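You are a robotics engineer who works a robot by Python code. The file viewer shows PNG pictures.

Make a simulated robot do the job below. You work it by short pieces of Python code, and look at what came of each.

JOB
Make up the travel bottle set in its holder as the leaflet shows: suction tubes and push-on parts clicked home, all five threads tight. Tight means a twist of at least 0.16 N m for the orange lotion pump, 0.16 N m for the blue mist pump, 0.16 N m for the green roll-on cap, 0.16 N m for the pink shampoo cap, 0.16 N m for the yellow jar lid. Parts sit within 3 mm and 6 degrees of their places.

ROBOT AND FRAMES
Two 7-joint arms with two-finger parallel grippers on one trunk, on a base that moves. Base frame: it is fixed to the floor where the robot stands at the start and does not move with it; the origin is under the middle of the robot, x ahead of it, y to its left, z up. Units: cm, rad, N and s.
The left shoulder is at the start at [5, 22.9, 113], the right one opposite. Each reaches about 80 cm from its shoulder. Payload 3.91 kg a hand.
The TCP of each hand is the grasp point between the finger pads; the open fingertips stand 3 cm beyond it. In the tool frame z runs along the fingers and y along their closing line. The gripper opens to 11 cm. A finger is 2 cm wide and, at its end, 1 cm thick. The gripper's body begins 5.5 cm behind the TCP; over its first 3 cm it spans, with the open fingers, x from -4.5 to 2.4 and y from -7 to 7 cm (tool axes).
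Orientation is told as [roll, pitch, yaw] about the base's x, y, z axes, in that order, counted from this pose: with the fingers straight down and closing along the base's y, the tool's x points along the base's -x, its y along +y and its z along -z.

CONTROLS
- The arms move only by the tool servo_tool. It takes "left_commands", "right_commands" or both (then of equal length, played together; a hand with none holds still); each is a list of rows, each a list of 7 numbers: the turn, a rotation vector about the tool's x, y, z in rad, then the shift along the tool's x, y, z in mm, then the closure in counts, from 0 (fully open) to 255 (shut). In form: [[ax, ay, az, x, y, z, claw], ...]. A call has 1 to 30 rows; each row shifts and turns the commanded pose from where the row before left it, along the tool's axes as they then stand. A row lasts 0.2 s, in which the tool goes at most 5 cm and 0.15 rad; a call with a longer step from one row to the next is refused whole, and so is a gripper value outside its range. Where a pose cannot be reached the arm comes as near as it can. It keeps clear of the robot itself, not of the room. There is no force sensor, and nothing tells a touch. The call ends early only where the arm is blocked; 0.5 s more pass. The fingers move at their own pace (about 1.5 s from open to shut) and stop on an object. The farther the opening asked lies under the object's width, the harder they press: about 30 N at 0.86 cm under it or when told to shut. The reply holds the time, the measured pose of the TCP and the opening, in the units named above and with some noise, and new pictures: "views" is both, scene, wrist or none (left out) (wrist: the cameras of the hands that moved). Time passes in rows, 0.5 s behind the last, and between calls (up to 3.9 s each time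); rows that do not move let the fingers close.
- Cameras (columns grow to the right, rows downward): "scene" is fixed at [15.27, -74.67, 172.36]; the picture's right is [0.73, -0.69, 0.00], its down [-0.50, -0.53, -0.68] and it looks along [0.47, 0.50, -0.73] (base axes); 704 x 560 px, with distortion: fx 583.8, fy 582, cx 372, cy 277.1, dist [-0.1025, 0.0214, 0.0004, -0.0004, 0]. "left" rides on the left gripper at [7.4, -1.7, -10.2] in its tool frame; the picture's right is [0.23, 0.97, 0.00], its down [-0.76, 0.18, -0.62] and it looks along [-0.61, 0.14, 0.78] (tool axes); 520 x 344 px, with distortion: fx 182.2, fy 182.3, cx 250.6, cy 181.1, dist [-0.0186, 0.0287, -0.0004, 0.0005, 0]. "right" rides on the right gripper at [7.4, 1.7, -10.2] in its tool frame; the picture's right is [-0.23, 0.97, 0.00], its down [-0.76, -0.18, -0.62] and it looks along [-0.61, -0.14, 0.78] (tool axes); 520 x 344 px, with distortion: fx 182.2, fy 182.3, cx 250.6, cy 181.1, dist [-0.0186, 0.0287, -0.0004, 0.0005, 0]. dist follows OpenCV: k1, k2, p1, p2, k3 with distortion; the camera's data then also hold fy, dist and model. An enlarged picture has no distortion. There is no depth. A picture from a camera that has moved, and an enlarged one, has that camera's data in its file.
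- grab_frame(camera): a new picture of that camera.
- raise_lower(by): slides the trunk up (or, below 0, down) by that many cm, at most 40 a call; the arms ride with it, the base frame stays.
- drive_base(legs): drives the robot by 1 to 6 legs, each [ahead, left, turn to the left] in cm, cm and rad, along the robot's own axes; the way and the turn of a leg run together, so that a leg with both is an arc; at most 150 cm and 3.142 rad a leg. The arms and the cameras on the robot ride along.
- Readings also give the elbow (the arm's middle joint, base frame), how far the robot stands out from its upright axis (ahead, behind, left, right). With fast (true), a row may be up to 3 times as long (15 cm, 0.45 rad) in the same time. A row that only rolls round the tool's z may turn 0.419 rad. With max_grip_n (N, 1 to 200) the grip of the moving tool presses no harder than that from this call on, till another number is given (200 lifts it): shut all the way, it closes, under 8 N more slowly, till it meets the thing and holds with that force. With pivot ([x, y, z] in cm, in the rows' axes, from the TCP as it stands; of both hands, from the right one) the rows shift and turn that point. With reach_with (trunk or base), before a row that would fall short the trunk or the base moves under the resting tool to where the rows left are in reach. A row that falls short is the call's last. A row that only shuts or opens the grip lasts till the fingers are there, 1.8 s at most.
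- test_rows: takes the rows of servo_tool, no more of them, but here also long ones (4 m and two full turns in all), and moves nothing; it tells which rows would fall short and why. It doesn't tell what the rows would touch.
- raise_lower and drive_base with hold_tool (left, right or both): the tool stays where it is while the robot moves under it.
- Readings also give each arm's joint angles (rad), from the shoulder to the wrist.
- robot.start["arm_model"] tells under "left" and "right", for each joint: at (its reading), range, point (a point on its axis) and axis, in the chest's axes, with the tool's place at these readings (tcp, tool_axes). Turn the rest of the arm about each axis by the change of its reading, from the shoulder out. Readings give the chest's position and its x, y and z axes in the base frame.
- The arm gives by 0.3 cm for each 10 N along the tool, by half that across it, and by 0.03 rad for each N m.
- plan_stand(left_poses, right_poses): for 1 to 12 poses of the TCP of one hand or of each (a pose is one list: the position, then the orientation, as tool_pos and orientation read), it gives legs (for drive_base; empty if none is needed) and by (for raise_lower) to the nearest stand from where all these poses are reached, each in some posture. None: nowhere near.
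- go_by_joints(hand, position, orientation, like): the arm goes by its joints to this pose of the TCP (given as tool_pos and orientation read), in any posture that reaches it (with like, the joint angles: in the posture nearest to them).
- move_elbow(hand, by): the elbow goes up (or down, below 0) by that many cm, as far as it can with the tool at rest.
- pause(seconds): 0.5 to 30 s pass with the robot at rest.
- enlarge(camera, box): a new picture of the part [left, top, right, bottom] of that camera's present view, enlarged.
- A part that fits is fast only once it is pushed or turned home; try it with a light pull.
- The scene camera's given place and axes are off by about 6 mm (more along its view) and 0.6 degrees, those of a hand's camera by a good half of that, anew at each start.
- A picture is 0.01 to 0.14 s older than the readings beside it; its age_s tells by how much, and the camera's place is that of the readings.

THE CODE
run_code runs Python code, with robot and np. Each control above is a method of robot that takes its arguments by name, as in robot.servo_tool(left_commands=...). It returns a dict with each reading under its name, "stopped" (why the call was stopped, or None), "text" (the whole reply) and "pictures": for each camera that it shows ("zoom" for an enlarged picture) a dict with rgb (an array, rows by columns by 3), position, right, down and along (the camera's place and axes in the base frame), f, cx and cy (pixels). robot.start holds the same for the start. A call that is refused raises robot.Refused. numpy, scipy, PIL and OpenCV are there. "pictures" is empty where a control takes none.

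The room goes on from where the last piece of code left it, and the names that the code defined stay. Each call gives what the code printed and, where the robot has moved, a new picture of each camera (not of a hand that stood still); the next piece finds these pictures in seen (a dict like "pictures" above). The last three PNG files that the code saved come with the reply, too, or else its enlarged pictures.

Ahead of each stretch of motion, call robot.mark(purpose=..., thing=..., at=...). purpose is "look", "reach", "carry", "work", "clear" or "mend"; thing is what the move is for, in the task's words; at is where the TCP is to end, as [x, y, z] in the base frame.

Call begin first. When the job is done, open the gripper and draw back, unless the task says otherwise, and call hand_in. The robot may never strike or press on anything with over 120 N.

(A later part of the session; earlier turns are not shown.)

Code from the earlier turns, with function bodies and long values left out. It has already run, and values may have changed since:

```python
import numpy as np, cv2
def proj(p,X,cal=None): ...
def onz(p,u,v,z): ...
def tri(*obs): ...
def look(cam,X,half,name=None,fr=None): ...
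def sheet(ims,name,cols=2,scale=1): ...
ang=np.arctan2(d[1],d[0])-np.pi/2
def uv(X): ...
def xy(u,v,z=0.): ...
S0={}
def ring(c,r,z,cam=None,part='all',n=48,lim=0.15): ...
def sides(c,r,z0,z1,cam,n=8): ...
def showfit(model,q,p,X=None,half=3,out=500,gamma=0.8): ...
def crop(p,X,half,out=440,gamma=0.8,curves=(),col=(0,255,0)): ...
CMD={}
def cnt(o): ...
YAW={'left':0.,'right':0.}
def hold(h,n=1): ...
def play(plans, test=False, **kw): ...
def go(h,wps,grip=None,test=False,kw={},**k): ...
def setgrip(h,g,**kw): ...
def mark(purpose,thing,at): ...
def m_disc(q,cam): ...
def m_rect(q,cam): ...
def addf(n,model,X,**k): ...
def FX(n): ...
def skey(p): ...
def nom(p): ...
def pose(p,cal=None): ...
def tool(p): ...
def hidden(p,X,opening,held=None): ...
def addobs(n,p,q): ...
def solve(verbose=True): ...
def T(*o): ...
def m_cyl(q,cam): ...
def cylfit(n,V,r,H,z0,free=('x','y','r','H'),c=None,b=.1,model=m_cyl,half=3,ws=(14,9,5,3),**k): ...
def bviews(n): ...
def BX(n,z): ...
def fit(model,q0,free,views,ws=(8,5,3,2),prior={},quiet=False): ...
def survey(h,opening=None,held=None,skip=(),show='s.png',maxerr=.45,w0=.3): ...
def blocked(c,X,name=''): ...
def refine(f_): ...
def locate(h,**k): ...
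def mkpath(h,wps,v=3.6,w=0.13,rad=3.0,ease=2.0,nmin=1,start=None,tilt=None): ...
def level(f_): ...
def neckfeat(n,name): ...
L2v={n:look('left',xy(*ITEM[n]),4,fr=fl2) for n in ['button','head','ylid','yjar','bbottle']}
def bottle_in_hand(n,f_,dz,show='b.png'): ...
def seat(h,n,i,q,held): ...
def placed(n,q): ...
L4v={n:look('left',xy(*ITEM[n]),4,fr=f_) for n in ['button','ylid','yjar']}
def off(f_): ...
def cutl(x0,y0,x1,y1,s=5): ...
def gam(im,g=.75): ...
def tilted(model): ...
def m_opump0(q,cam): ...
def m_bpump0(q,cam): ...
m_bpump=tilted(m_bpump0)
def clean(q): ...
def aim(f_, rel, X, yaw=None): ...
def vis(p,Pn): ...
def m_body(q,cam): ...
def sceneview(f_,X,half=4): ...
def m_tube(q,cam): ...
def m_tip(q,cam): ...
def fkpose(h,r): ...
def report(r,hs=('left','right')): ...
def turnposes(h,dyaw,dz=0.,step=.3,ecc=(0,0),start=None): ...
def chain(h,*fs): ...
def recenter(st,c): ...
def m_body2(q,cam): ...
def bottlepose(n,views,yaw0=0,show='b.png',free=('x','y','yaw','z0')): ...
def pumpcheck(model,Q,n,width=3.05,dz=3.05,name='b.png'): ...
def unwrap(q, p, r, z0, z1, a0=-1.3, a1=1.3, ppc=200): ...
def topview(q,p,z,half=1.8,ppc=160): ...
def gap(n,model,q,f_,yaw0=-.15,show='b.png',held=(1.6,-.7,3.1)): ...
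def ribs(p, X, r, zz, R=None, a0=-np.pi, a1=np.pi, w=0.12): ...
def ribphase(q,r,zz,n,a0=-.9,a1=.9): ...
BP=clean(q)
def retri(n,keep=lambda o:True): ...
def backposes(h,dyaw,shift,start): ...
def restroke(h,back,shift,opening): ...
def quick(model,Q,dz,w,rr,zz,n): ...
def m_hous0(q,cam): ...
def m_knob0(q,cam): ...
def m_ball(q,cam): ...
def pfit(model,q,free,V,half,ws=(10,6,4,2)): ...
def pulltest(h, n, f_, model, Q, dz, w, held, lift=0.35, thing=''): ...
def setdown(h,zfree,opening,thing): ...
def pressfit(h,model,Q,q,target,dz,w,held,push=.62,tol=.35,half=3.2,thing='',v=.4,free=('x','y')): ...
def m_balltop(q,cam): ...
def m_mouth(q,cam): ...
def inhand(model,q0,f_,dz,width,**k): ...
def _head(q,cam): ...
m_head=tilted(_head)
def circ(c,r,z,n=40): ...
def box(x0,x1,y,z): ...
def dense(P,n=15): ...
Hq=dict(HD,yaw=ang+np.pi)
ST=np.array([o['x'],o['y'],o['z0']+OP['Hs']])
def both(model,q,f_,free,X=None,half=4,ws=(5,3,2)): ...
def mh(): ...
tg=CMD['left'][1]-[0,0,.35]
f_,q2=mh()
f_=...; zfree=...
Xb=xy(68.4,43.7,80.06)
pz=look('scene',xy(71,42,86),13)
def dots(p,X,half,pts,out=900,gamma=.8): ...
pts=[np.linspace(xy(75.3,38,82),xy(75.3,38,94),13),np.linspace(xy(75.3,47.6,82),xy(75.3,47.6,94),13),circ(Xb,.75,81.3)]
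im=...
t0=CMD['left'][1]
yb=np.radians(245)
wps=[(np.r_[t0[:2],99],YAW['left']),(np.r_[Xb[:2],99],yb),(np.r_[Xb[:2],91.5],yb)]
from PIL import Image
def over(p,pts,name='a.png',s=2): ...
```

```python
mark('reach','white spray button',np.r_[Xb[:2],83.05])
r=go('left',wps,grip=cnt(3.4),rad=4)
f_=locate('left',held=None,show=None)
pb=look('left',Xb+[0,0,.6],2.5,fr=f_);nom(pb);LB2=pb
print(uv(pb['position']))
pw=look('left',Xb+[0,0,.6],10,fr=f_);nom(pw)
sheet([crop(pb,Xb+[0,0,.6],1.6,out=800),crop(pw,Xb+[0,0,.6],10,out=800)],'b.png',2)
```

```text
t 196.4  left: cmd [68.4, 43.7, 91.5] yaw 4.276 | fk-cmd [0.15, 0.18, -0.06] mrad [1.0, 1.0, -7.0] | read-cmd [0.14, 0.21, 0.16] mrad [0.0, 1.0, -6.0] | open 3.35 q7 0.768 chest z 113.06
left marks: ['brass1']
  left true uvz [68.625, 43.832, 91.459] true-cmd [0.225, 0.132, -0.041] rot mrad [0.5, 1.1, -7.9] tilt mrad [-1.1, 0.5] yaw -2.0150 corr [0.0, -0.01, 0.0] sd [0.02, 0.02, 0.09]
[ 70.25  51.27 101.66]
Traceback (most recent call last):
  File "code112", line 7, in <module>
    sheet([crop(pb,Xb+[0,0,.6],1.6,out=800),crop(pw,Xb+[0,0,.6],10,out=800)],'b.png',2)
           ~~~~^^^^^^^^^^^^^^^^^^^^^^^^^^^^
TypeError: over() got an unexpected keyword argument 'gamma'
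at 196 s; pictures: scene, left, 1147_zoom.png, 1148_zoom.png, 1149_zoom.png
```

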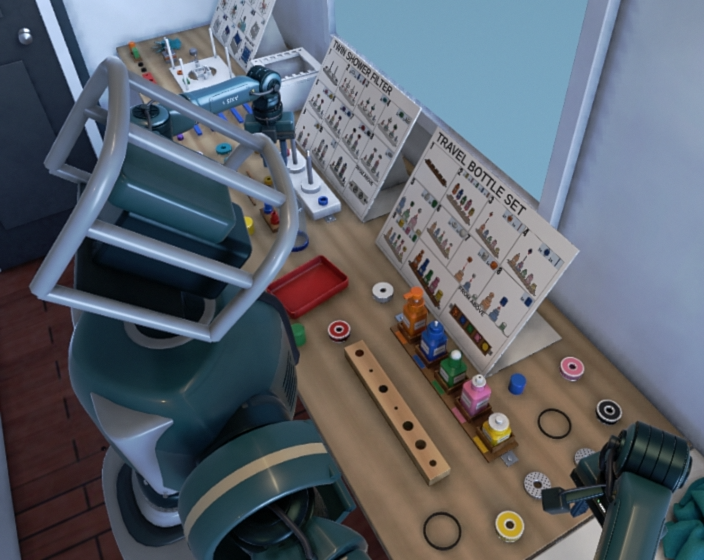

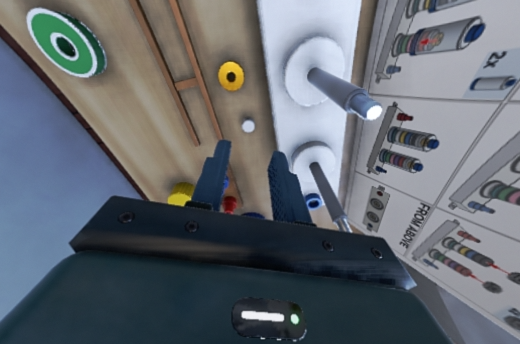

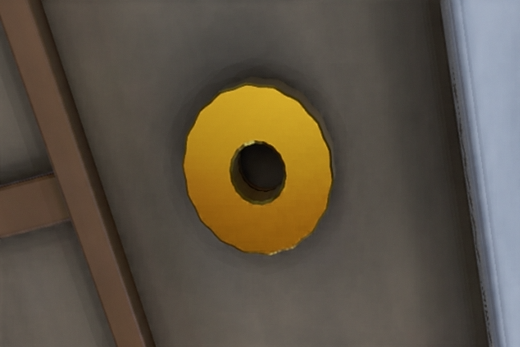

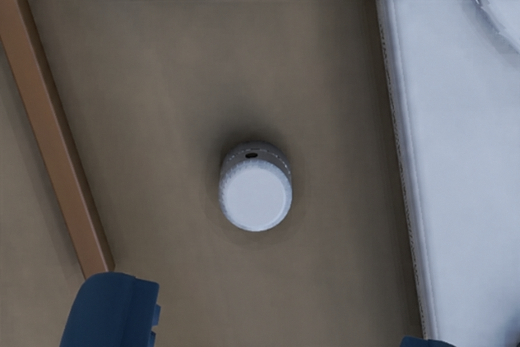

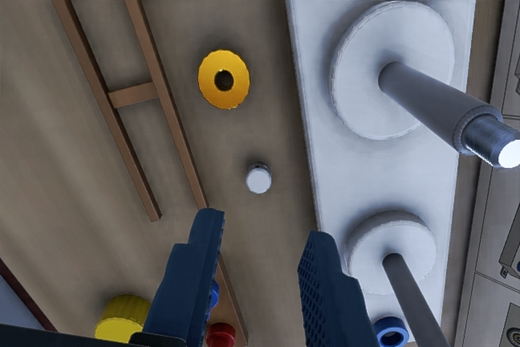

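```python
import types,dis
def names(co):
    s=set(i.argval for i in dis.get_instructions(co) if i.opname=='LOAD_GLOBAL')
    for c_ in co.co_consts:
        if isinstance(c_,types.CodeType): s|=names(c_)
    return s
used={}
for n,fn in list(globals().items()):
    if isinstance(fn,types.FunctionType) and fn.__globals__ is globals():
        for a in names(fn.__code__): used.setdefault(a,[]).append(n)
for a in ['over','circ','box','dense','dots','both','mh','g','t','o','c','k','pts','pz','pb','pw','ST','HD','Hq','names','used','vs','tg','yb','yn','yp','yh','LB1','LB2','R','X','q','q2','q3','ps','ph','ps2','im','im1','im2','pg','n','a','fn','P']:
    if a in used: print(a,used[a])
print([ (i.opname,i.argval) for i in dis.get_instructions(crop.__code__) if i.opname not in('RESUME','PUSH_NULL')][:150])
```

```text
over ['crop']
both ['mh']
t ['box']
o ['mh']
ST ['mh']
Hq ['mh']
names ['names']
R ['box']
[('LOAD_GLOBAL', 'pose'), ('LOAD_FAST', 'p'), ('CALL', 1), ('UNPACK_SEQUENCE', 2), ('STORE_FAST_STORE_FAST', ('R', 't')), ('LOAD_GLOBAL', 'np'), ('LOAD_ATTR', 'array'), ('LOAD_FAST', 'X'), ('LOAD_GLOBAL', 'float'), ('CALL', 2), ('STORE_FAST_LOAD_FAST', ('X', 'X')), ('LOAD_FAST', 't'), ('BINARY_OP', 10), ('LOAD_FAST', 'R'), ('LOAD_CONST', None), ('LOAD_CONST', None), ('BUILD_SLICE', 2), ('LOAD_CONST', 2), ('BUILD_TUPLE', 2), ('BINARY_SUBSCR', None), ('BINARY_OP', 4), ('STORE_FAST', 'd'), ('LOAD_GLOBAL', 'proj'), ('LOAD_FAST_LOAD_FAST', ('p', 'X')), ('CALL', 2), ('LOAD_CONST', 0), ('BINARY_SUBSCR', None), ('UNPACK_SEQUENCE', 2), ('STORE_FAST_STORE_FAST', ('u', 'v')), ('LOAD_FAST_LOAD_FAST', ('half', 'p')), ('LOAD_CONST', 'f'), ('BINARY_SUBSCR', None), ('BINARY_OP', 5), ('LOAD_FAST', 'd'), ('BINARY_OP', 11), ('STORE_FAST', 'h'), ('LOAD_FAST', 'out'), ('LOAD_CONST', 2), ('LOAD_FAST',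 'h'), ('BINARY_OP', 5), ('BINARY_OP', 11), ('STORE_FAST', 's'), ('LOAD_GLOBAL', 'np'), ('LOAD_ATTR', 'array'), ('LOAD_FAST', 's'), ('LOAD_CONST', 0), ('LOAD_FAST', 'out'), ('LOAD_CONST', 1), ('BINARY_OP', 10), ('LOAD_CONST', 2), ('BINARY_OP', 11), ('LOAD_FAST_LOAD_FAST', ('s', 'u')), ('BINARY_OP', 5), ('BINARY_OP', 10), ('BUILD_LIST', 3), ('LOAD_CONST', 0), ('LOAD_FAST_LOAD_FAST', ('s', 'out')), ('LOAD_CONST', 1), ('BINARY_OP', 10), ('LOAD_CONST', 2), ('BINARY_OP', 11), ('LOAD_FAST_LOAD_FAST', ('s', 'v')), ('BINARY_OP', 5), ('BINARY_OP', 10), ('BUILD_LIST', 3), ('BUILD_LIST', 2), ('CALL', 1), ('STORE_FAST', 'M'), ('LOAD_FAST', 'p'), ('LOAD_ATTR', 'items'), ('CALL', 0), ('GET_ITER', None), ('LOAD_FAST_AND_CLEAR', 'k'), ('LOAD_FAST_AND_CLEAR', 'v'), ('SWAP', 3), ('BUILD_MAP', 0), ('SWAP', 2), ('GET_ITER', None), ('FOR_ITER', 354), ('UNPACK_SEQUENCE', 2), ('STORE_FAST_STORE_FAST', ('k', 'v')), ('LOAD_FAST', 'k'), ('LOAD_CONST', ('_lab', 'mask')), ('CONTAINS_OP', 1), ('POP_JUMP_IF_TRUE', 346), ('JUMP_BACKWARD', 320), ('LOAD_FAST_LOAD_FAST', ('k', 'v')), ('MAP_ADD', 2), ('JUMP_BACKWARD', 320), ('END_FOR', None), ('POP_TOP', None), ('STORE_FAST', 'q'), ('STORE_FAST', 'k'), ('STORE_FAST', 'v'), ('LOAD_GLOBAL', 'cv2'), ('LOAD_ATTR', 'warpAffine'), ('LOAD_FAST', 'p'), ('LOAD_CONST', 'rgb'), ('BINARY_SUBSCR', None), ('LOAD_FAST_LOAD_FAST', ('M', 'out')), ('LOAD_FAST', 'out'), ('BUILD_TUPLE', 2), ('LOAD_GLOBAL', 'cv2'), ('LOAD_ATTR', 'INTER_CUBIC'), ('LOAD_CONST', ('flags',)), ('CALL_KW', 4), ('LOAD_FAST', 'q'), ('LOAD_CONST', 'rgb'), ('STORE_SUBSCR', None), ('LOAD_FAST', 'p'), ('LOAD_CONST', 'f'), ('BINARY_SUBSCR', None), ('LOAD_FAST', 's'), ('BINARY_OP', 5), ('LOAD_FAST', 'q'), ('LOAD_CONST', 'f'), ('STORE_SUBSCR', None), ('LOAD_FAST_LOAD_FAST', ('s', 'p')), ('LOAD_CONST', 'cx'),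 ('BINARY_SUBSCR', None), ('BINARY_OP', 5), ('LOAD_FAST', 'M'), ('LOAD_CONST', (0, 2)), ('BINARY_SUBSCR', None), ('BINARY_OP', 0), ('LOAD_FAST', 'q'), ('LOAD_CONST', 'cx'), ('STORE_SUBSCR', None), ('LOAD_FAST_LOAD_FAST', ('s', 'p')), ('LOAD_CONST', 'cy'), ('BINARY_SUBSCR', None), ('BINARY_OP', 5), ('LOAD_FAST', 'M'), ('LOAD_CONST', (1, 2)), ('BINARY_SUBSCR', None), ('BINARY_OP', 0), ('LOAD_FAST', 'q'), ('LOAD_CONST', 'cy'), ('STORE_SUBSCR', None), ('LOAD_CONST', 'fy'), ('LOAD_FAST', 'p'), ('CONTAINS_OP', 0), ('POP_JUMP_IF_FALSE', 570), ('LOAD_FAST', 'p'), ('LOAD_CONST', 'fy'), ('BINARY_SUBSCR', None), ('LOAD_FAST', 's'), ('BINARY_OP', 5), ('LOAD_FAST', 'q'), ('LOAD_CONST', 'fy')]
at 196 s; pictures: none, as the robot has not moved
```

```python
print([ (i.opname,i.argval) for i in dis.get_instructions(crop.__code__) if i.opname not in('RESUME','PUSH_NULL')][150:])
def over(p,curves=(),*a,gamma=.8,col=(0,255,0),**k):
    im=(255*(p['rgb']/255.)**gamma).astype(np.uint8).copy()
    for P in curves:
        P=np.array(P,float).reshape(-1,3)
        if len(P):
            for u in proj(p,P): cv2.circle(im,(int(round(u[0]*8)),int(round(u[1]*8))),9,tuple(int(x) for x in col),-1,cv2.LINE_AA,3)
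    return im
c=xy(68.4,43.7)
BT=dict(x=c[0],y=c[1],z0=80.06,r=.75,H=1.25,b=.08)
vs=[S0['button'],L2v['button'],L4v['button'],LB2]
q=fit(m_cyl,BT,['x','y'],[LB2],ws=(14,8,4,2));print(uv([q['x'],q['y'],q['z0']]))
for p in vs[:3]:
    k=fit(m_cyl,BT,['x','y'],[p],ws=(14,8,4,2),quiet=True);k=fit(m_cyl,clean(k),['x','y','r','H'],[p],ws=(5,3,2));print(uv([k['x'],k['y'],k['z0']]))
q=fit(m_cyl,clean(q),['x','y','r','H'],[LB2],ws=(4,3,2));print(uv([q['x'],q['y'],q['z0']]))
sheet([crop(LB2,Xb+[0,0,.6],1.3,out=800),showfit(m_cyl,q,LB2,X=Xb+[0,0,.6],half=1.3,out=800)],'b.png',2)
```

```text
[('STORE_SUBSCR', None), ('LOAD_GLOBAL', 'over'), ('LOAD_FAST', 'q'), ('LOAD_FAST_LOAD_FAST', ('curves', 'gamma')), ('LOAD_FAST', 'col'), ('LOAD_CONST', ('gamma', 'col')), ('CALL_KW', 4), ('LOAD_FAST', 'q'), ('LOAD_CONST', 'show'), ('STORE_SUBSCR', None), ('LOAD_FAST', 'q'), ('RETURN_VALUE', None), ('SWAP', 2), ('POP_TOP', None), ('SWAP', 3), ('STORE_FAST', 'v'), ('STORE_FAST', 'k'), ('RERAISE', 0)]
{'x': 76.875, 'y': 25.298, '_err': 0.353, '_n': 60.0}
[68.23 43.52 80.06]
{'x': 77.03, 'y': 25.485, 'r': 0.825, 'H': 1.07, '_err': 0.353, '_n': 67.0}
[68.34 43.74 80.06]
{'x': 77.021, 'y': 25.433, 'r': 0.806, 'H': 1.079, '_err': 0.502, '_n': 70.0}
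[68.34 43.69 80.06]
{'x': 76.93, 'y': 25.386, 'r': 0.741, 'H': 1.248, '_err': 0.195, '_n': 69.0}
[68.27 43.62 80.06]
{'x': 76.878, 'y': 25.309, 'r': 0.732, 'H': 1.308, '_err': 0.258, '_n': 71.0}
[68.23 43.53 80.06]
at 196 s; pictures: b.png
```

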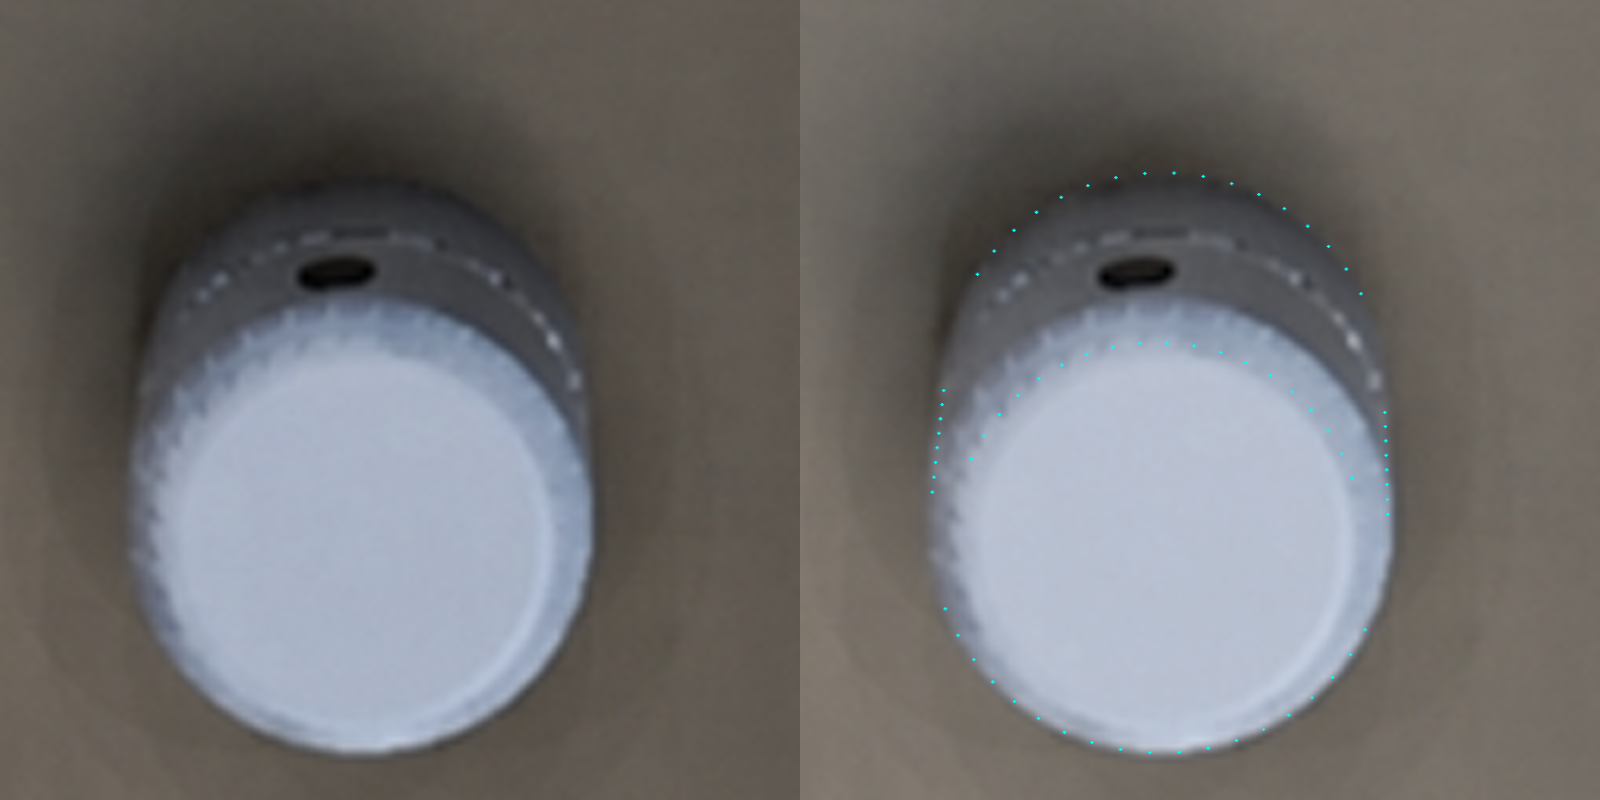

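```python
def ray(p,u,v):
    R_,t_=pose(p);d=R_@np.array([(u-p['cx'])/p['f'],(v-p['cy'])/p.get('fy',p['f']),1]);return t_,d/np.linalg.norm(d)
def oncyl(p,u,v,c,r):
    t_,d=ray(p,u,v);e=t_[:2]-c[:2];A=d[:2]@d[:2];Bq=e@d[:2];C=e@e-r*r;s=(-Bq-np.sqrt(Bq*Bq-A*C))/A;P=t_+s*d
    return np.degrees(np.arctan2(*(P[:2]-c[:2])[::-1])-ang)%360,P[2]
cr=crop(LB2,Xb+[0,0,.6],1.3,out=800)
Xb1=np.array([q['x'],q['y'],q['z0']]);print('hole',oncyl(cr,336,272,Xb1,.745))
print(tri((pz,936/2,657/2),(pw,395,264)),tri((pz,774/2,452/2),(pw,395,77)))
for z in(84.0,84.3,84.6): print(z,uv(onz(pz,936/2,657/2,z)),uv(onz(pw,395,264,z)),uv(onz(pz,774/2,452/2,z)),uv(onz(pw,395,77,z)))
for z in(93.5,94,94.5): print(z,uv(onz(pw,512,154,z)),uv(onz(pz,899/2,318/2,z)))
print('base edge',uv(onz(pw,300,130,80.06)),uv(onz(pw,312,210,80.06)),uv(onz(pw,307,130,82.5)))
```

```text
hole (np.float64(83.05201258129327), np.float64(81.00370212305397))
(array([82.21, 18.61, 84.41]), array([0.02, 0.02])) (array([84.55, 27.8 , 84.34]), array([0.01, 0.01]))
84.0 [75.23 38.84 84.  ] [75.19 38.04 84.  ] [75.2  48.28 84.  ] [75.15 47.76 84.  ]
84.3 [75.08 38.48 84.3 ] [75.11 38.27 84.3 ] [75.05 47.88 84.3 ] [75.07 47.83 84.3 ]
84.6 [74.94 38.11 84.6 ] [75.03 38.5  84.6 ] [74.91 47.48 84.6 ] [74.99 47.89 84.6 ]
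93.5 [75.15 47.65 93.5 ] [75.26 38.95 93.5 ]
94 [74.86 47.88 94.  ] [74.99 38.26 94.  ]
94.5 [74.58 48.11 94.5 ] [74.73 37.58 94.5 ]
base edge [71.04 45.42 80.06] [71.05 40.46 80.06] [71.3  46.03 82.5 ]
at 196 s; pictures: none, as the robot has not moved
```

```python
print(uv(onz(pz,968/2,1046/2,80.06)),uv(onz(pz,1248/2,940/2,80.06)),uv(onz(pz,840/2,870/2,80.06)))
pe=look('left',xy(70,43.5,80.5),4,fr=f_);nom(pe)
cv=[np.linspace(xy(u,39,80.06),xy(u,48,80.06),19) for u in(70,71,72)]
sheet([crop(pe,xy(70,43.5,80.5),4,out=900,curves=cv)],'b.png',1)
```

```text
[71.58 30.03 80.06] [78.94 30.18 80.06] [71.61 37.31 80.06]
at 196 s; pictures: b.png
```

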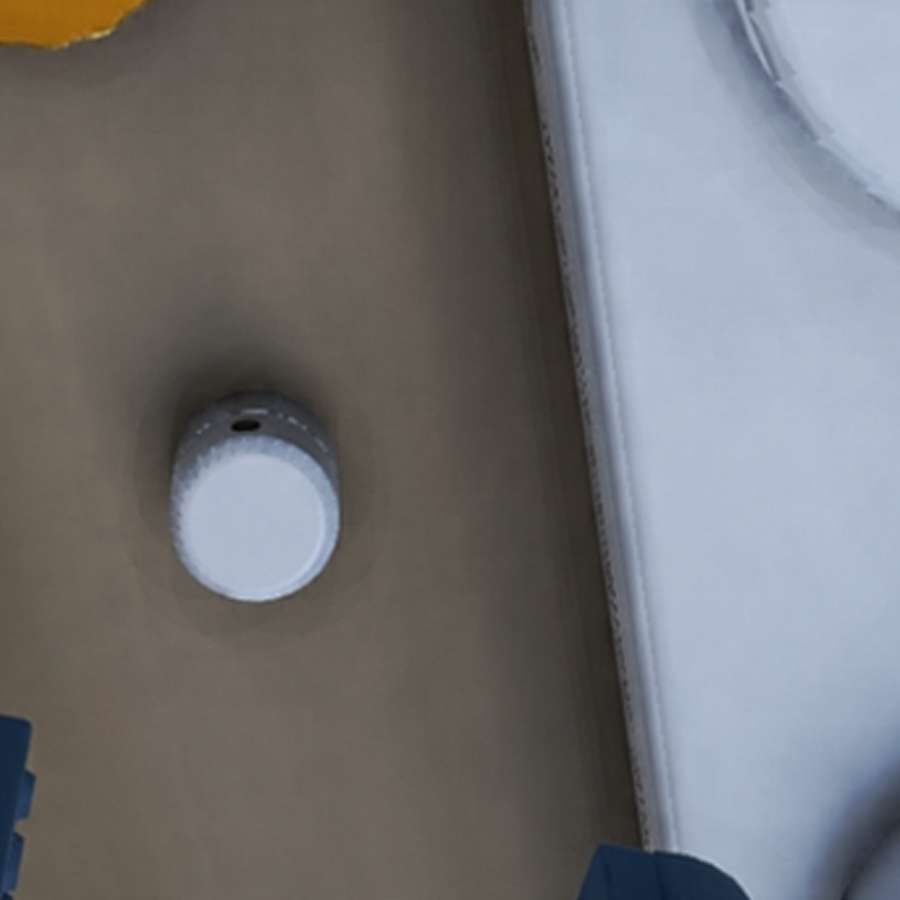

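```python
BT.update(r=.742,H=1.27,b=.1)
yb=np.radians(270)
tg=aim(f_,np.array([0,0,3.05]),Xb1+xy(.02,.04,0),yaw=yb);print(uv(tg))
mark('reach','white spray button',tg)
r=go('left',[(tg+[0,0,6.4],yb),(tg+[0,0,1.8],yb)],grip=cnt(2.4),v=2.2,rad=.8)
f_=locate('left',held=None,show=None)
pb=look('left',Xb1+[0,0,.6],3.5,fr=f_);nom(pb);pb['hide']=(2.4,None)
q=fit(m_cyl,dict(BT,x=Xb1[0],y=Xb1[1]),['x','y'],[pb],ws=(14,8,4,2));Xb2=np.array([q['x'],q['y'],q['z0']]);print(uv(Xb2))
sheet([showfit(m_cyl,q,pb,X=Xb2+[0,0,.6],half=3.5,out=700),crop(sceneview(f_,xy(72,43,91),9),xy(72,43,91),9,out=700)],'b.png',2)
```

```text
[68.03 43.44 83.15]
t 198.5  left: cmd [68.03, 43.44, 84.95] yaw 4.712 | fk-cmd [0.12, 0.08, -0.05] mrad [2.0, 2.0, -6.0] | read-cmd [0.14, 0.05, 0.02] mrad [1.0, -0.0, -5.0] | open 2.46 q7 1.197 chest z 113.05
left marks: ['brass1']
  left true uvz [68.265, 43.509, 84.946] true-cmd [0.231, 0.072, -0.005] rot mrad [3.7, 0.4, -5.5] tilt mrad [-0.3, 3.7] yaw -1.5763 corr [0.04, -0.27, 0.01] sd [0.01, 0.02, 0.09]
{'x': 76.941, 'y': 25.282, '_err': 0.293, '_n': 66.0}
[68.3  43.52 80.06]
at 198 s; pictures: scene, left, b.png
```

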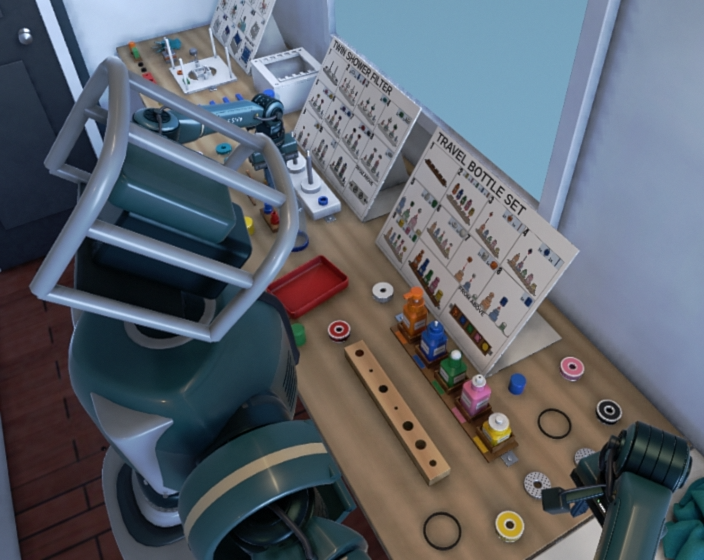

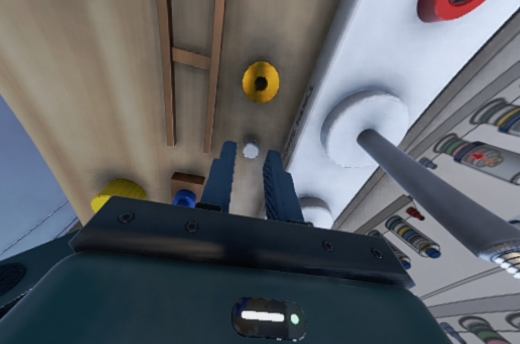

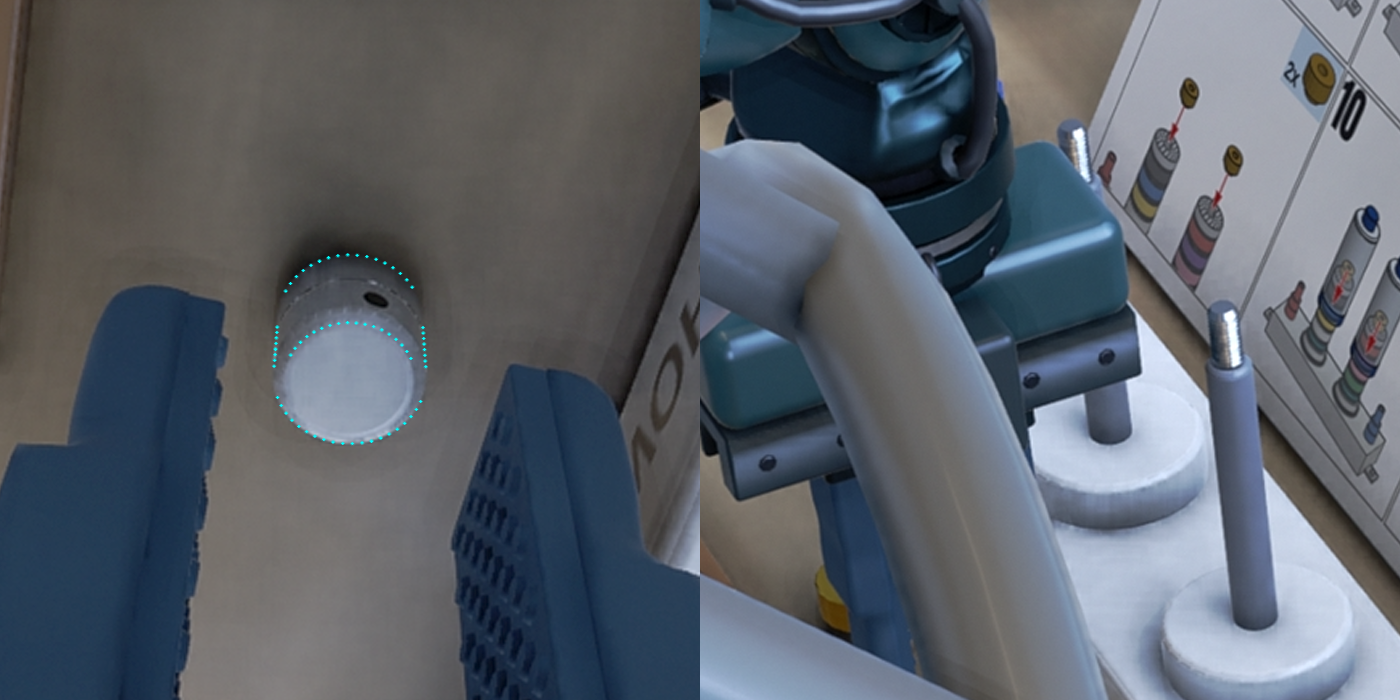

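```python
tg=aim(f_,np.array([0,0,3.05]),Xb2);print(uv(tg))
mark('reach','white spray button',tg)
ps=mkpath('left',[(tg+[0,0,.8],None),(tg,None)],v=.9,rad=.3,ease=1)
r=play({'left':(ps+[ps[-1]]*2,[cnt(2.4)]*(len(ps)+1)+[255])})
f_=locate('left',held=(.85,1.6,3.2),show=None)
q=inhand(m_cyl,BT,f_,3.05,1.485,half=2.4,show=None)
def hole(q,p,guess,rr=.745,zh=.94):
    # direction of the dark hole on the button's wall, in degrees of the table frame
    a=np.radians(np.arange(guess-45,guess+45,.5))+ang;z=np.arange(zh-.25,zh+.25,.01)
    Pp=np.stack([q['x']+rr*np.cos(a)[None]+0*z[:,None],q['y']+rr*np.sin(a)[None]+0*z[:,None],q['z0']+z[:,None]+0*a[None]],2)
    u=proj(p,Pp.reshape(-1,3)).astype(np.float32).reshape(len(z),len(a),2)
    im=cv2.remap(p['rgb'].astype(np.float32).mean(2),u[...,0],u[...,1],cv2.INTER_LINEAR)
    s=cv2.GaussianBlur(im,(0,0),6);i,j=np.unravel_index(s[8:-8,25:-25].argmin(),s[8:-8,25:-25].shape);i+=8;j+=25
    th=(im[i,j]+np.median(im[max(i-15,0):i+15,max(j-45,0):j+45]))/2
    nl,lab=cv2.connectedComponents((im<th).astype(np.uint8));m=lab==lab[i,j];ii,jj=np.nonzero(m)
    out=np.degrees(a[jj].mean()-ang);print('  hole at %.1f deg, height %.2f, width %.1f deg'%(out,z[ii].mean(),(jj.max()-jj.min())*.5));return out
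hb=hole(q,q['_p'],83)
sheet([showfit(m_cyl,q,q['_p'],half=2.4,out=700)],'b.png',1)
```

```text
[68.07 43.43 83.11]
t 200.2  left: cmd [68.07, 43.43, 83.11] yaw 4.712 | fk-cmd [0.04, 0.16, -0.11] mrad [2.0, 5.0, -6.0] | read-cmd [0.16, 0.18, 0.02] mrad [1.0, -0.0, -5.0] | open 1.4 q7 1.18 chest z 113.05
left marks: ['brass1']
  left true uvz [68.288, 43.578, 83.132] true-cmd [0.216, 0.144, 0.017] rot mrad [1.5, 1.9, -5.7] tilt mrad [-1.9, 1.6] yaw -1.5765 corr [0.03, -0.02, 0.01] sd [0.01, 0.02, 0.09]
{'x': 76.916, 'y': 25.213, 'z0': 79.983, '_err': 0.188, '_n': 29.0}
  part uvz [68.296, 43.446, 79.983] in tool [-0.137, 0.015, 3.149]
  hole at 81.9 deg, height 0.89, width 19.5 deg
at 200 s; pictures: scene, left, b.png
```

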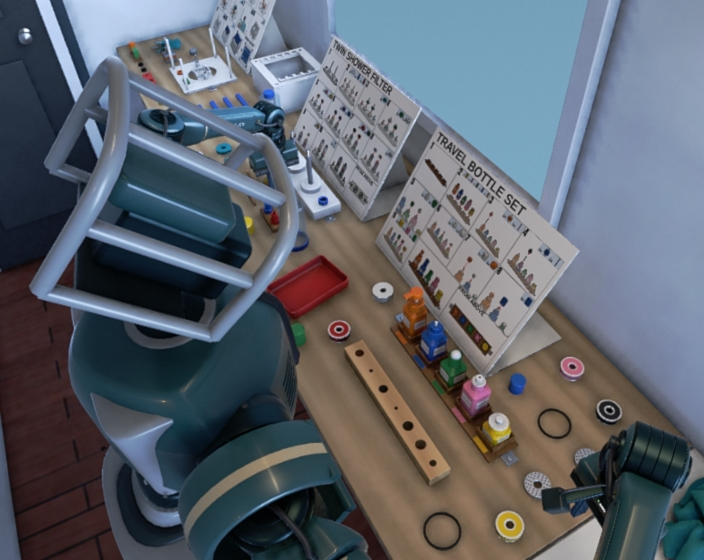

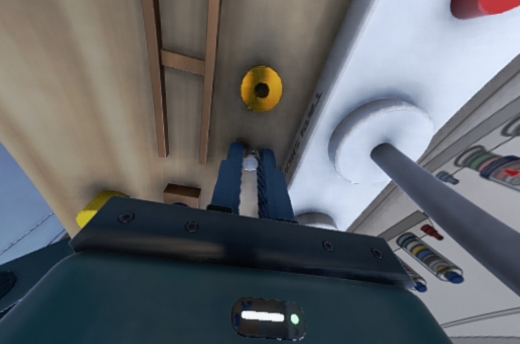

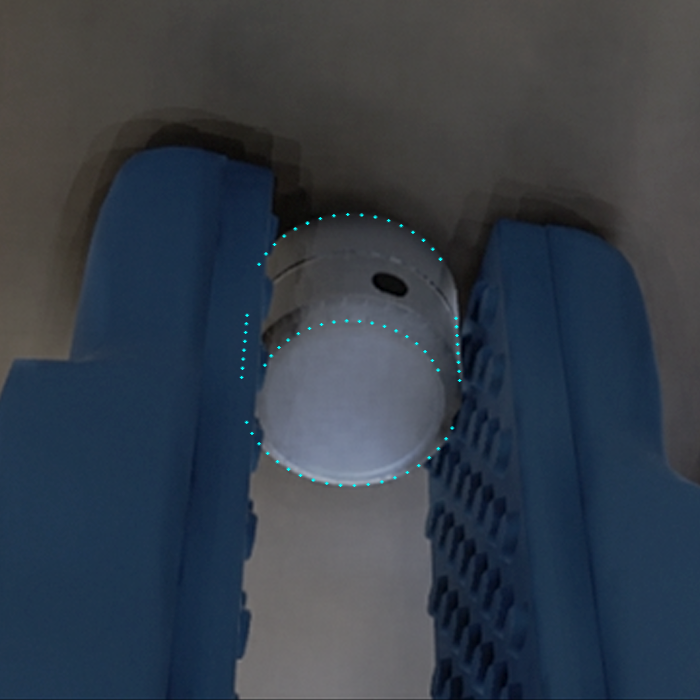

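```python
t0=CMD['left'][1];yp=np.radians(7.2);tg=xy(74.35,-17.3,96)
wps=[(np.r_[t0[:2],91.5],YAW['left']),(np.r_[t0[:2],99.5],YAW['left']-.35),(tg+[0,0,3.5],yp+.12),(tg,yp)]
go('left',wps,test=True,rad=3.5,w=.145)
mark('carry','white spray button',xy(74.5,-17.27,93.5))
r=go('left',wps,rad=3.5,w=.145)
HB=(.85,1.6,3.2)
f_=locate('left',held=HB,show=None)
q=inhand(m_cyl,BT,f_,3.07,1.485,half=2.4,show=None);hb=hole(q,q['_p'],180)
q2=both(m_cyl,q,f_,('x','y','z0'))
c=xy(74.5,-17.27,87.57);o=dict(BP,x=c[0],y=c[1],z0=c[2])
ph=look('left',c+[0,0,2],3.5,fr=f_);ph['hide']=(1.485,HB);nom(ph);ps2=sceneview(f_,c+[0,0,4],5)
o=fit(m_bpump,o,['x','y','z0'],[ph,ps2],ws=(10,6,3,2));print(uv([o['x'],o['y'],o['z0']]))
sheet([showfit(m_bpump,o,ph,half=3.5,out=600),showfit(m_bpump,o,ps2,X=c+[0,0,4],half=4,out=600),showfit(m_cyl,q2,q2['_s'],half=2.5,out=600)],'b.png',3)
k=bottlepose('bbottle',[ps2,ph],0,show=None)
```

```text
36 rows: every row is in reach
t 208.3  left: cmd [74.35, -17.3, 96.0] yaw 0.126 | fk-cmd [-0.1, 0.07, -0.09] mrad [0.0, -3.0, -4.0] | read-cmd [-0.1, 0.01, 0.03] mrad [0.0, -3.0, -3.0] | open 1.39 q7 -1.717 chest z 113.06
left marks: ['redsp', 'whsp', 'lab0', 'lab1', 'lab2', 'lab3', 'oring2']
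  left true uvz [74.357, -17.16, 96.047] true-cmd [0.007, 0.14, 0.047] rot mrad [-1.0, -3.3, -4.1] tilt mrad [3.3, -1.0] yaw 0.1216 corr [0.02, -0.05, 0.02] sd [0.02, 0.02, 0.01]
{'x': 67.895, 'y': -35.024, 'z0': 92.987, '_err': 0.268, '_n': 35.0}
  part uvz [74.446, -17.152, 92.987] in tool [-0.08, 0.001, 3.061]
  hole at 179.1 deg, height 0.89, width 19.0 deg
  both: uvz [74.477, -17.146, 92.943] rel [-0.11, 0.003, 3.105] yaw 0.0 tilt 0 0 err 0.37
{'x': 67.898, 'y': -35.104, 'z0': 87.545, '_err': 0.301, '_n': 292.0}
[ 74.47 -17.23  87.54]
  bbottle uvz [74.46, -17.22, 80.63] yaw deg 0.1 tilt 0 0 err 0.27
at 208 s; pictures: scene, left, b.png
```

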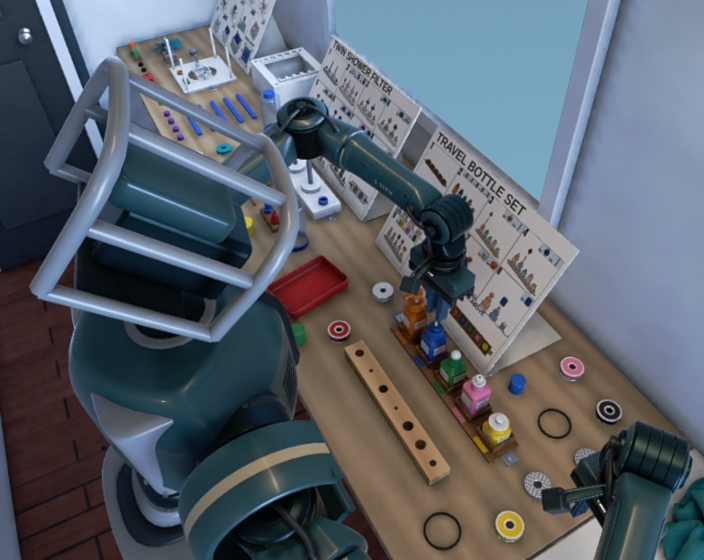

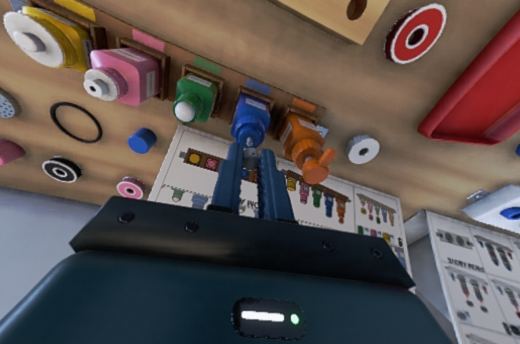

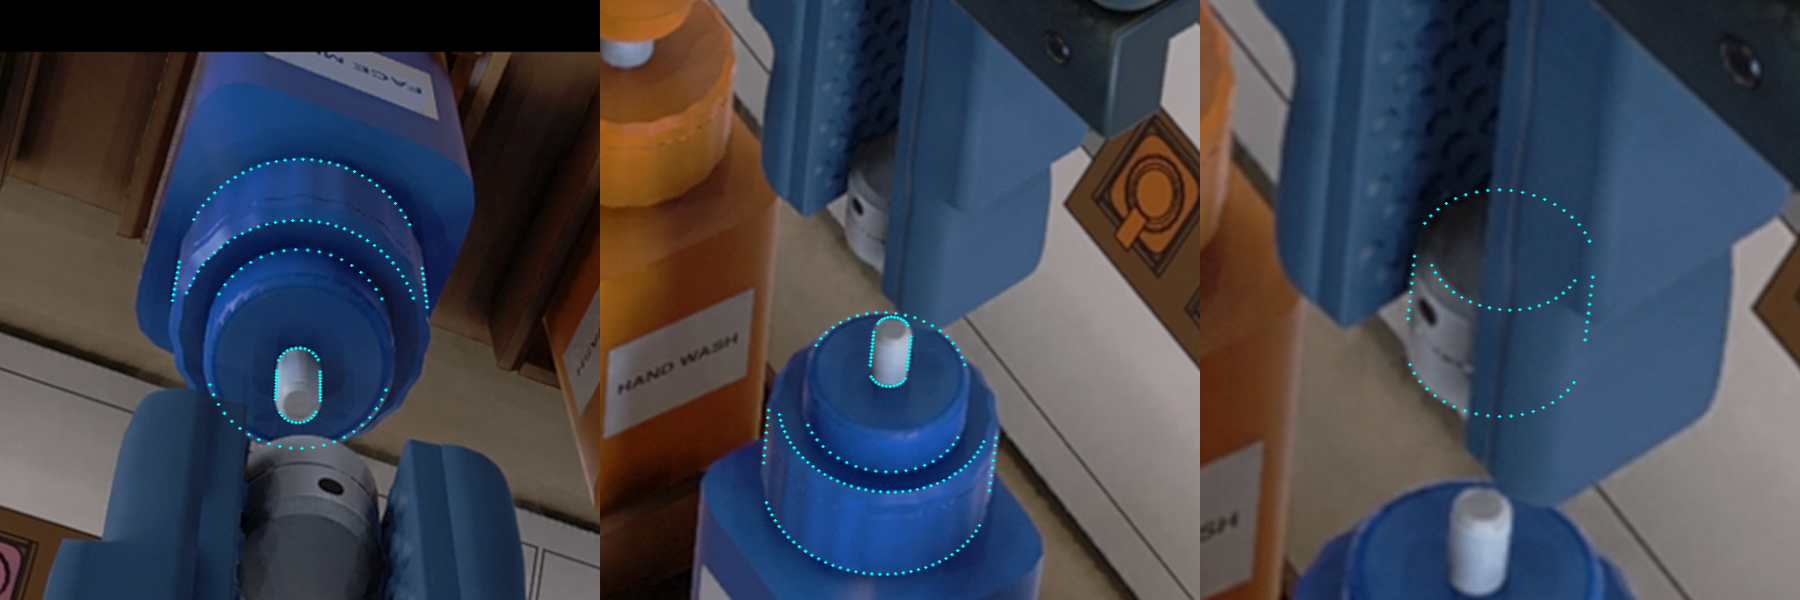

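```python
ST=np.array([o['x'],o['y'],o['z0']+BP['Hs']]);print('stem top',uv(ST))
relB=np.array([-.095,.002,3.085]);yn=YAW['left']+np.radians(.7)
tg=aim(f_,relB,ST+[0,0,.28],yaw=yn)
mark('carry','white spray button',tg)
r=go('left',[(tg,yn)],v=.8,ease=1)
def mb():
    f_=locate('left',held=HB,show=None)
    q=inhand(m_cyl,BT,f_,relB,1.485,half=2.4,show=None);hb=hole(q,q['_p'],180)
    q2=both(m_cyl,q,f_,('x','y','z0'))
    c=np.array([o['x'],o['y'],o['z0']]);ph=look('left',c+[0,0,2],3.5,fr=f_);ph['hide']=(1.485,HB);nom(ph)
    o2=fit(m_bpump,clean(o),['x','y','z0'],[ph,q2['_s']],ws=(4,3,2),quiet=True);S=np.array([o2['x'],o2['y'],o2['z0']+BP['Hs']])
    print('stem top now',uv(S).round(3),'stem top - button bottom',uv(S-q2['_X']).round(3),'by the hand',uv(S-tool(f_)[1]-tool(f_)[0]@relB).round(3))
    sheet([showfit(m_cyl,q2,q2['_p'],half=2.4,out=600),showfit(m_cyl,q2,q2['_s'],half=2.4,out=600),showfit(m_bpump,o2,q2['_s'],X=q2['_X'],half=2.4,out=600)],'b.png',3)
    return f_,q2,S
f_,q2,S=mb()
```

```text
stem top [ 74.47 -17.23  90.96]
t 209.4  left: cmd [74.36, -17.38, 94.28] yaw 0.138 | fk-cmd [-0.14, 0.15, -0.04] mrad [0.0, -5.0, -9.0] | read-cmd [-0.05, 0.08, 0.07] mrad [2.0, -6.0, -7.0] | open 1.39 q7 -1.703 chest z 113.06
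left marks: ['redsp', 'whsp', 'lab0', 'lab1', 'lab2', 'lab3']
  left true uvz [74.326, -17.226, 94.351] true-cmd [-0.031, 0.155, 0.07] rot mrad [-0.9, -4.4, -10.3] tilt mrad [4.4, -1.0] yaw 0.1276 corr [0.05, -0.04, 0.06] sd [0.01, 0.01, 0.01]
{'x': 67.992, 'y': -35.046, 'z0': 91.035, '_err': 0.442, '_n': 34.0}
  part uvz [74.546, -17.149, 91.035] in tool [-0.213, 0.054, 3.317]
  hole at 180.9 deg, height 0.91, width 19.5 deg
  both: uvz [74.532, -17.156, 91.061] rel [-0.199, 0.048, 3.29] yaw 0.0 tilt 0 0 err 0.49
stem top now [ 74.46 -17.24  90.99] stem top - button bottom [-0.07 -0.08 -0.08] by the hand [ 0.02 -0.03 -0.28]
at 209 s; pictures: scene, left, b.png
```

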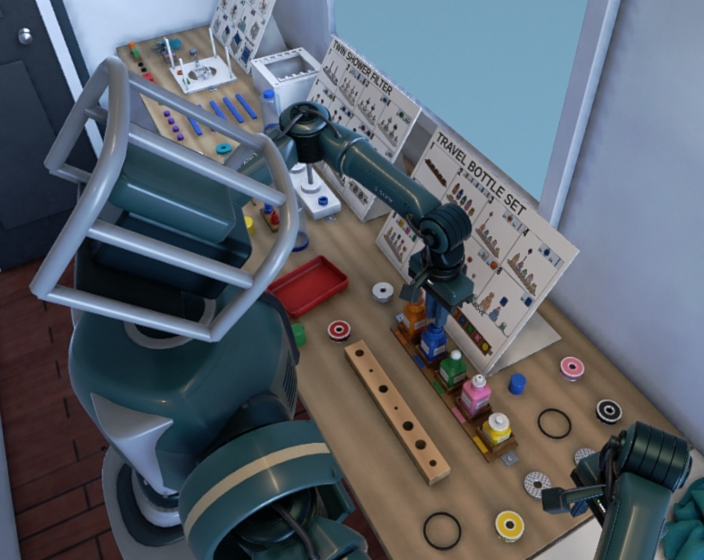

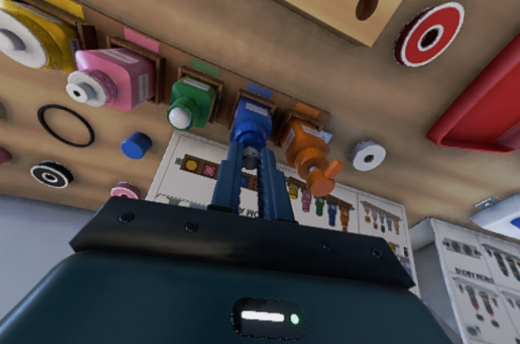

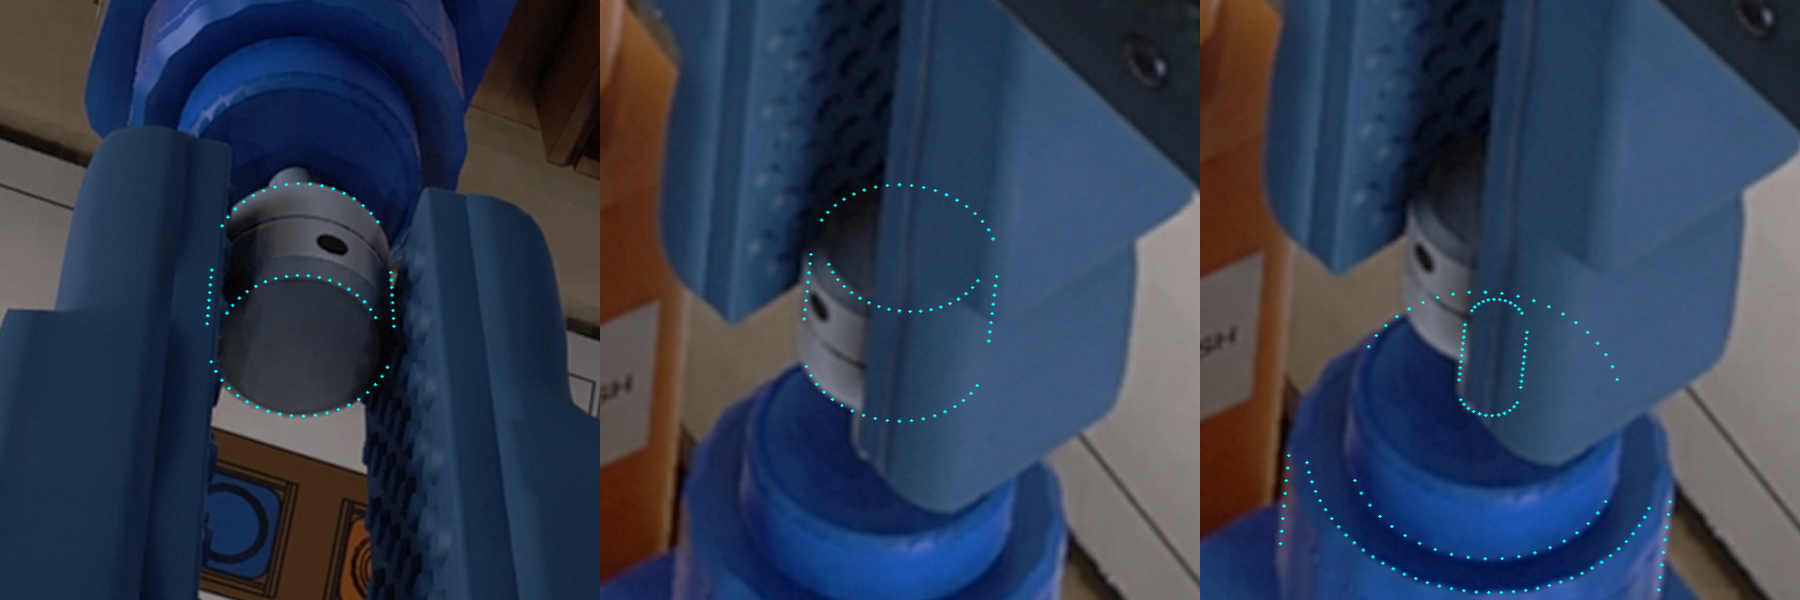

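```python
def m_btn(q,cam):
    c=(q['x'],q['y']);z0=q['z0'];b=q['b']
    return [ring(c,q['r'],z0,cam,'near',lim=.3),ring(c,q['r'],z0+q['zs'],cam,'near',lim=.3),sides(c,q['r'],z0+.2,z0+q['H']-b-.1,cam),ring(c,q['r'],z0+q['H']-b,cam,'far',lim=.35),ring(c,q['r'],z0+q['H']-b,cam,'near',lim=.3)]
R_,t_=tool(f_);X=t_+R_@relB
p=look('left',X+[0,0,.3],1.8,fr=f_);nom(p);p['hide']=(1.485,HB)
a=np.linspace(0,2*np.pi,60)
cv=[circ(X,.742,X[2]),circ(X,.742,X[2]+.62),circ(X,.742,X[2]+1.17),circ(S,.248,o['z0']+BP['Hb']),circ(S,1.086,o['z0']+BP['Hb']-.1,80)]
im=crop(p,X+[0,0,.3],1.8,out=1000,gamma=.55,curves=cv)
Image.fromarray(np.hstack([im['show'],gam(im['rgb'],.55)[:,200:800]])).save('b.png')
```

```text
at 209 s; pictures: b.png
```

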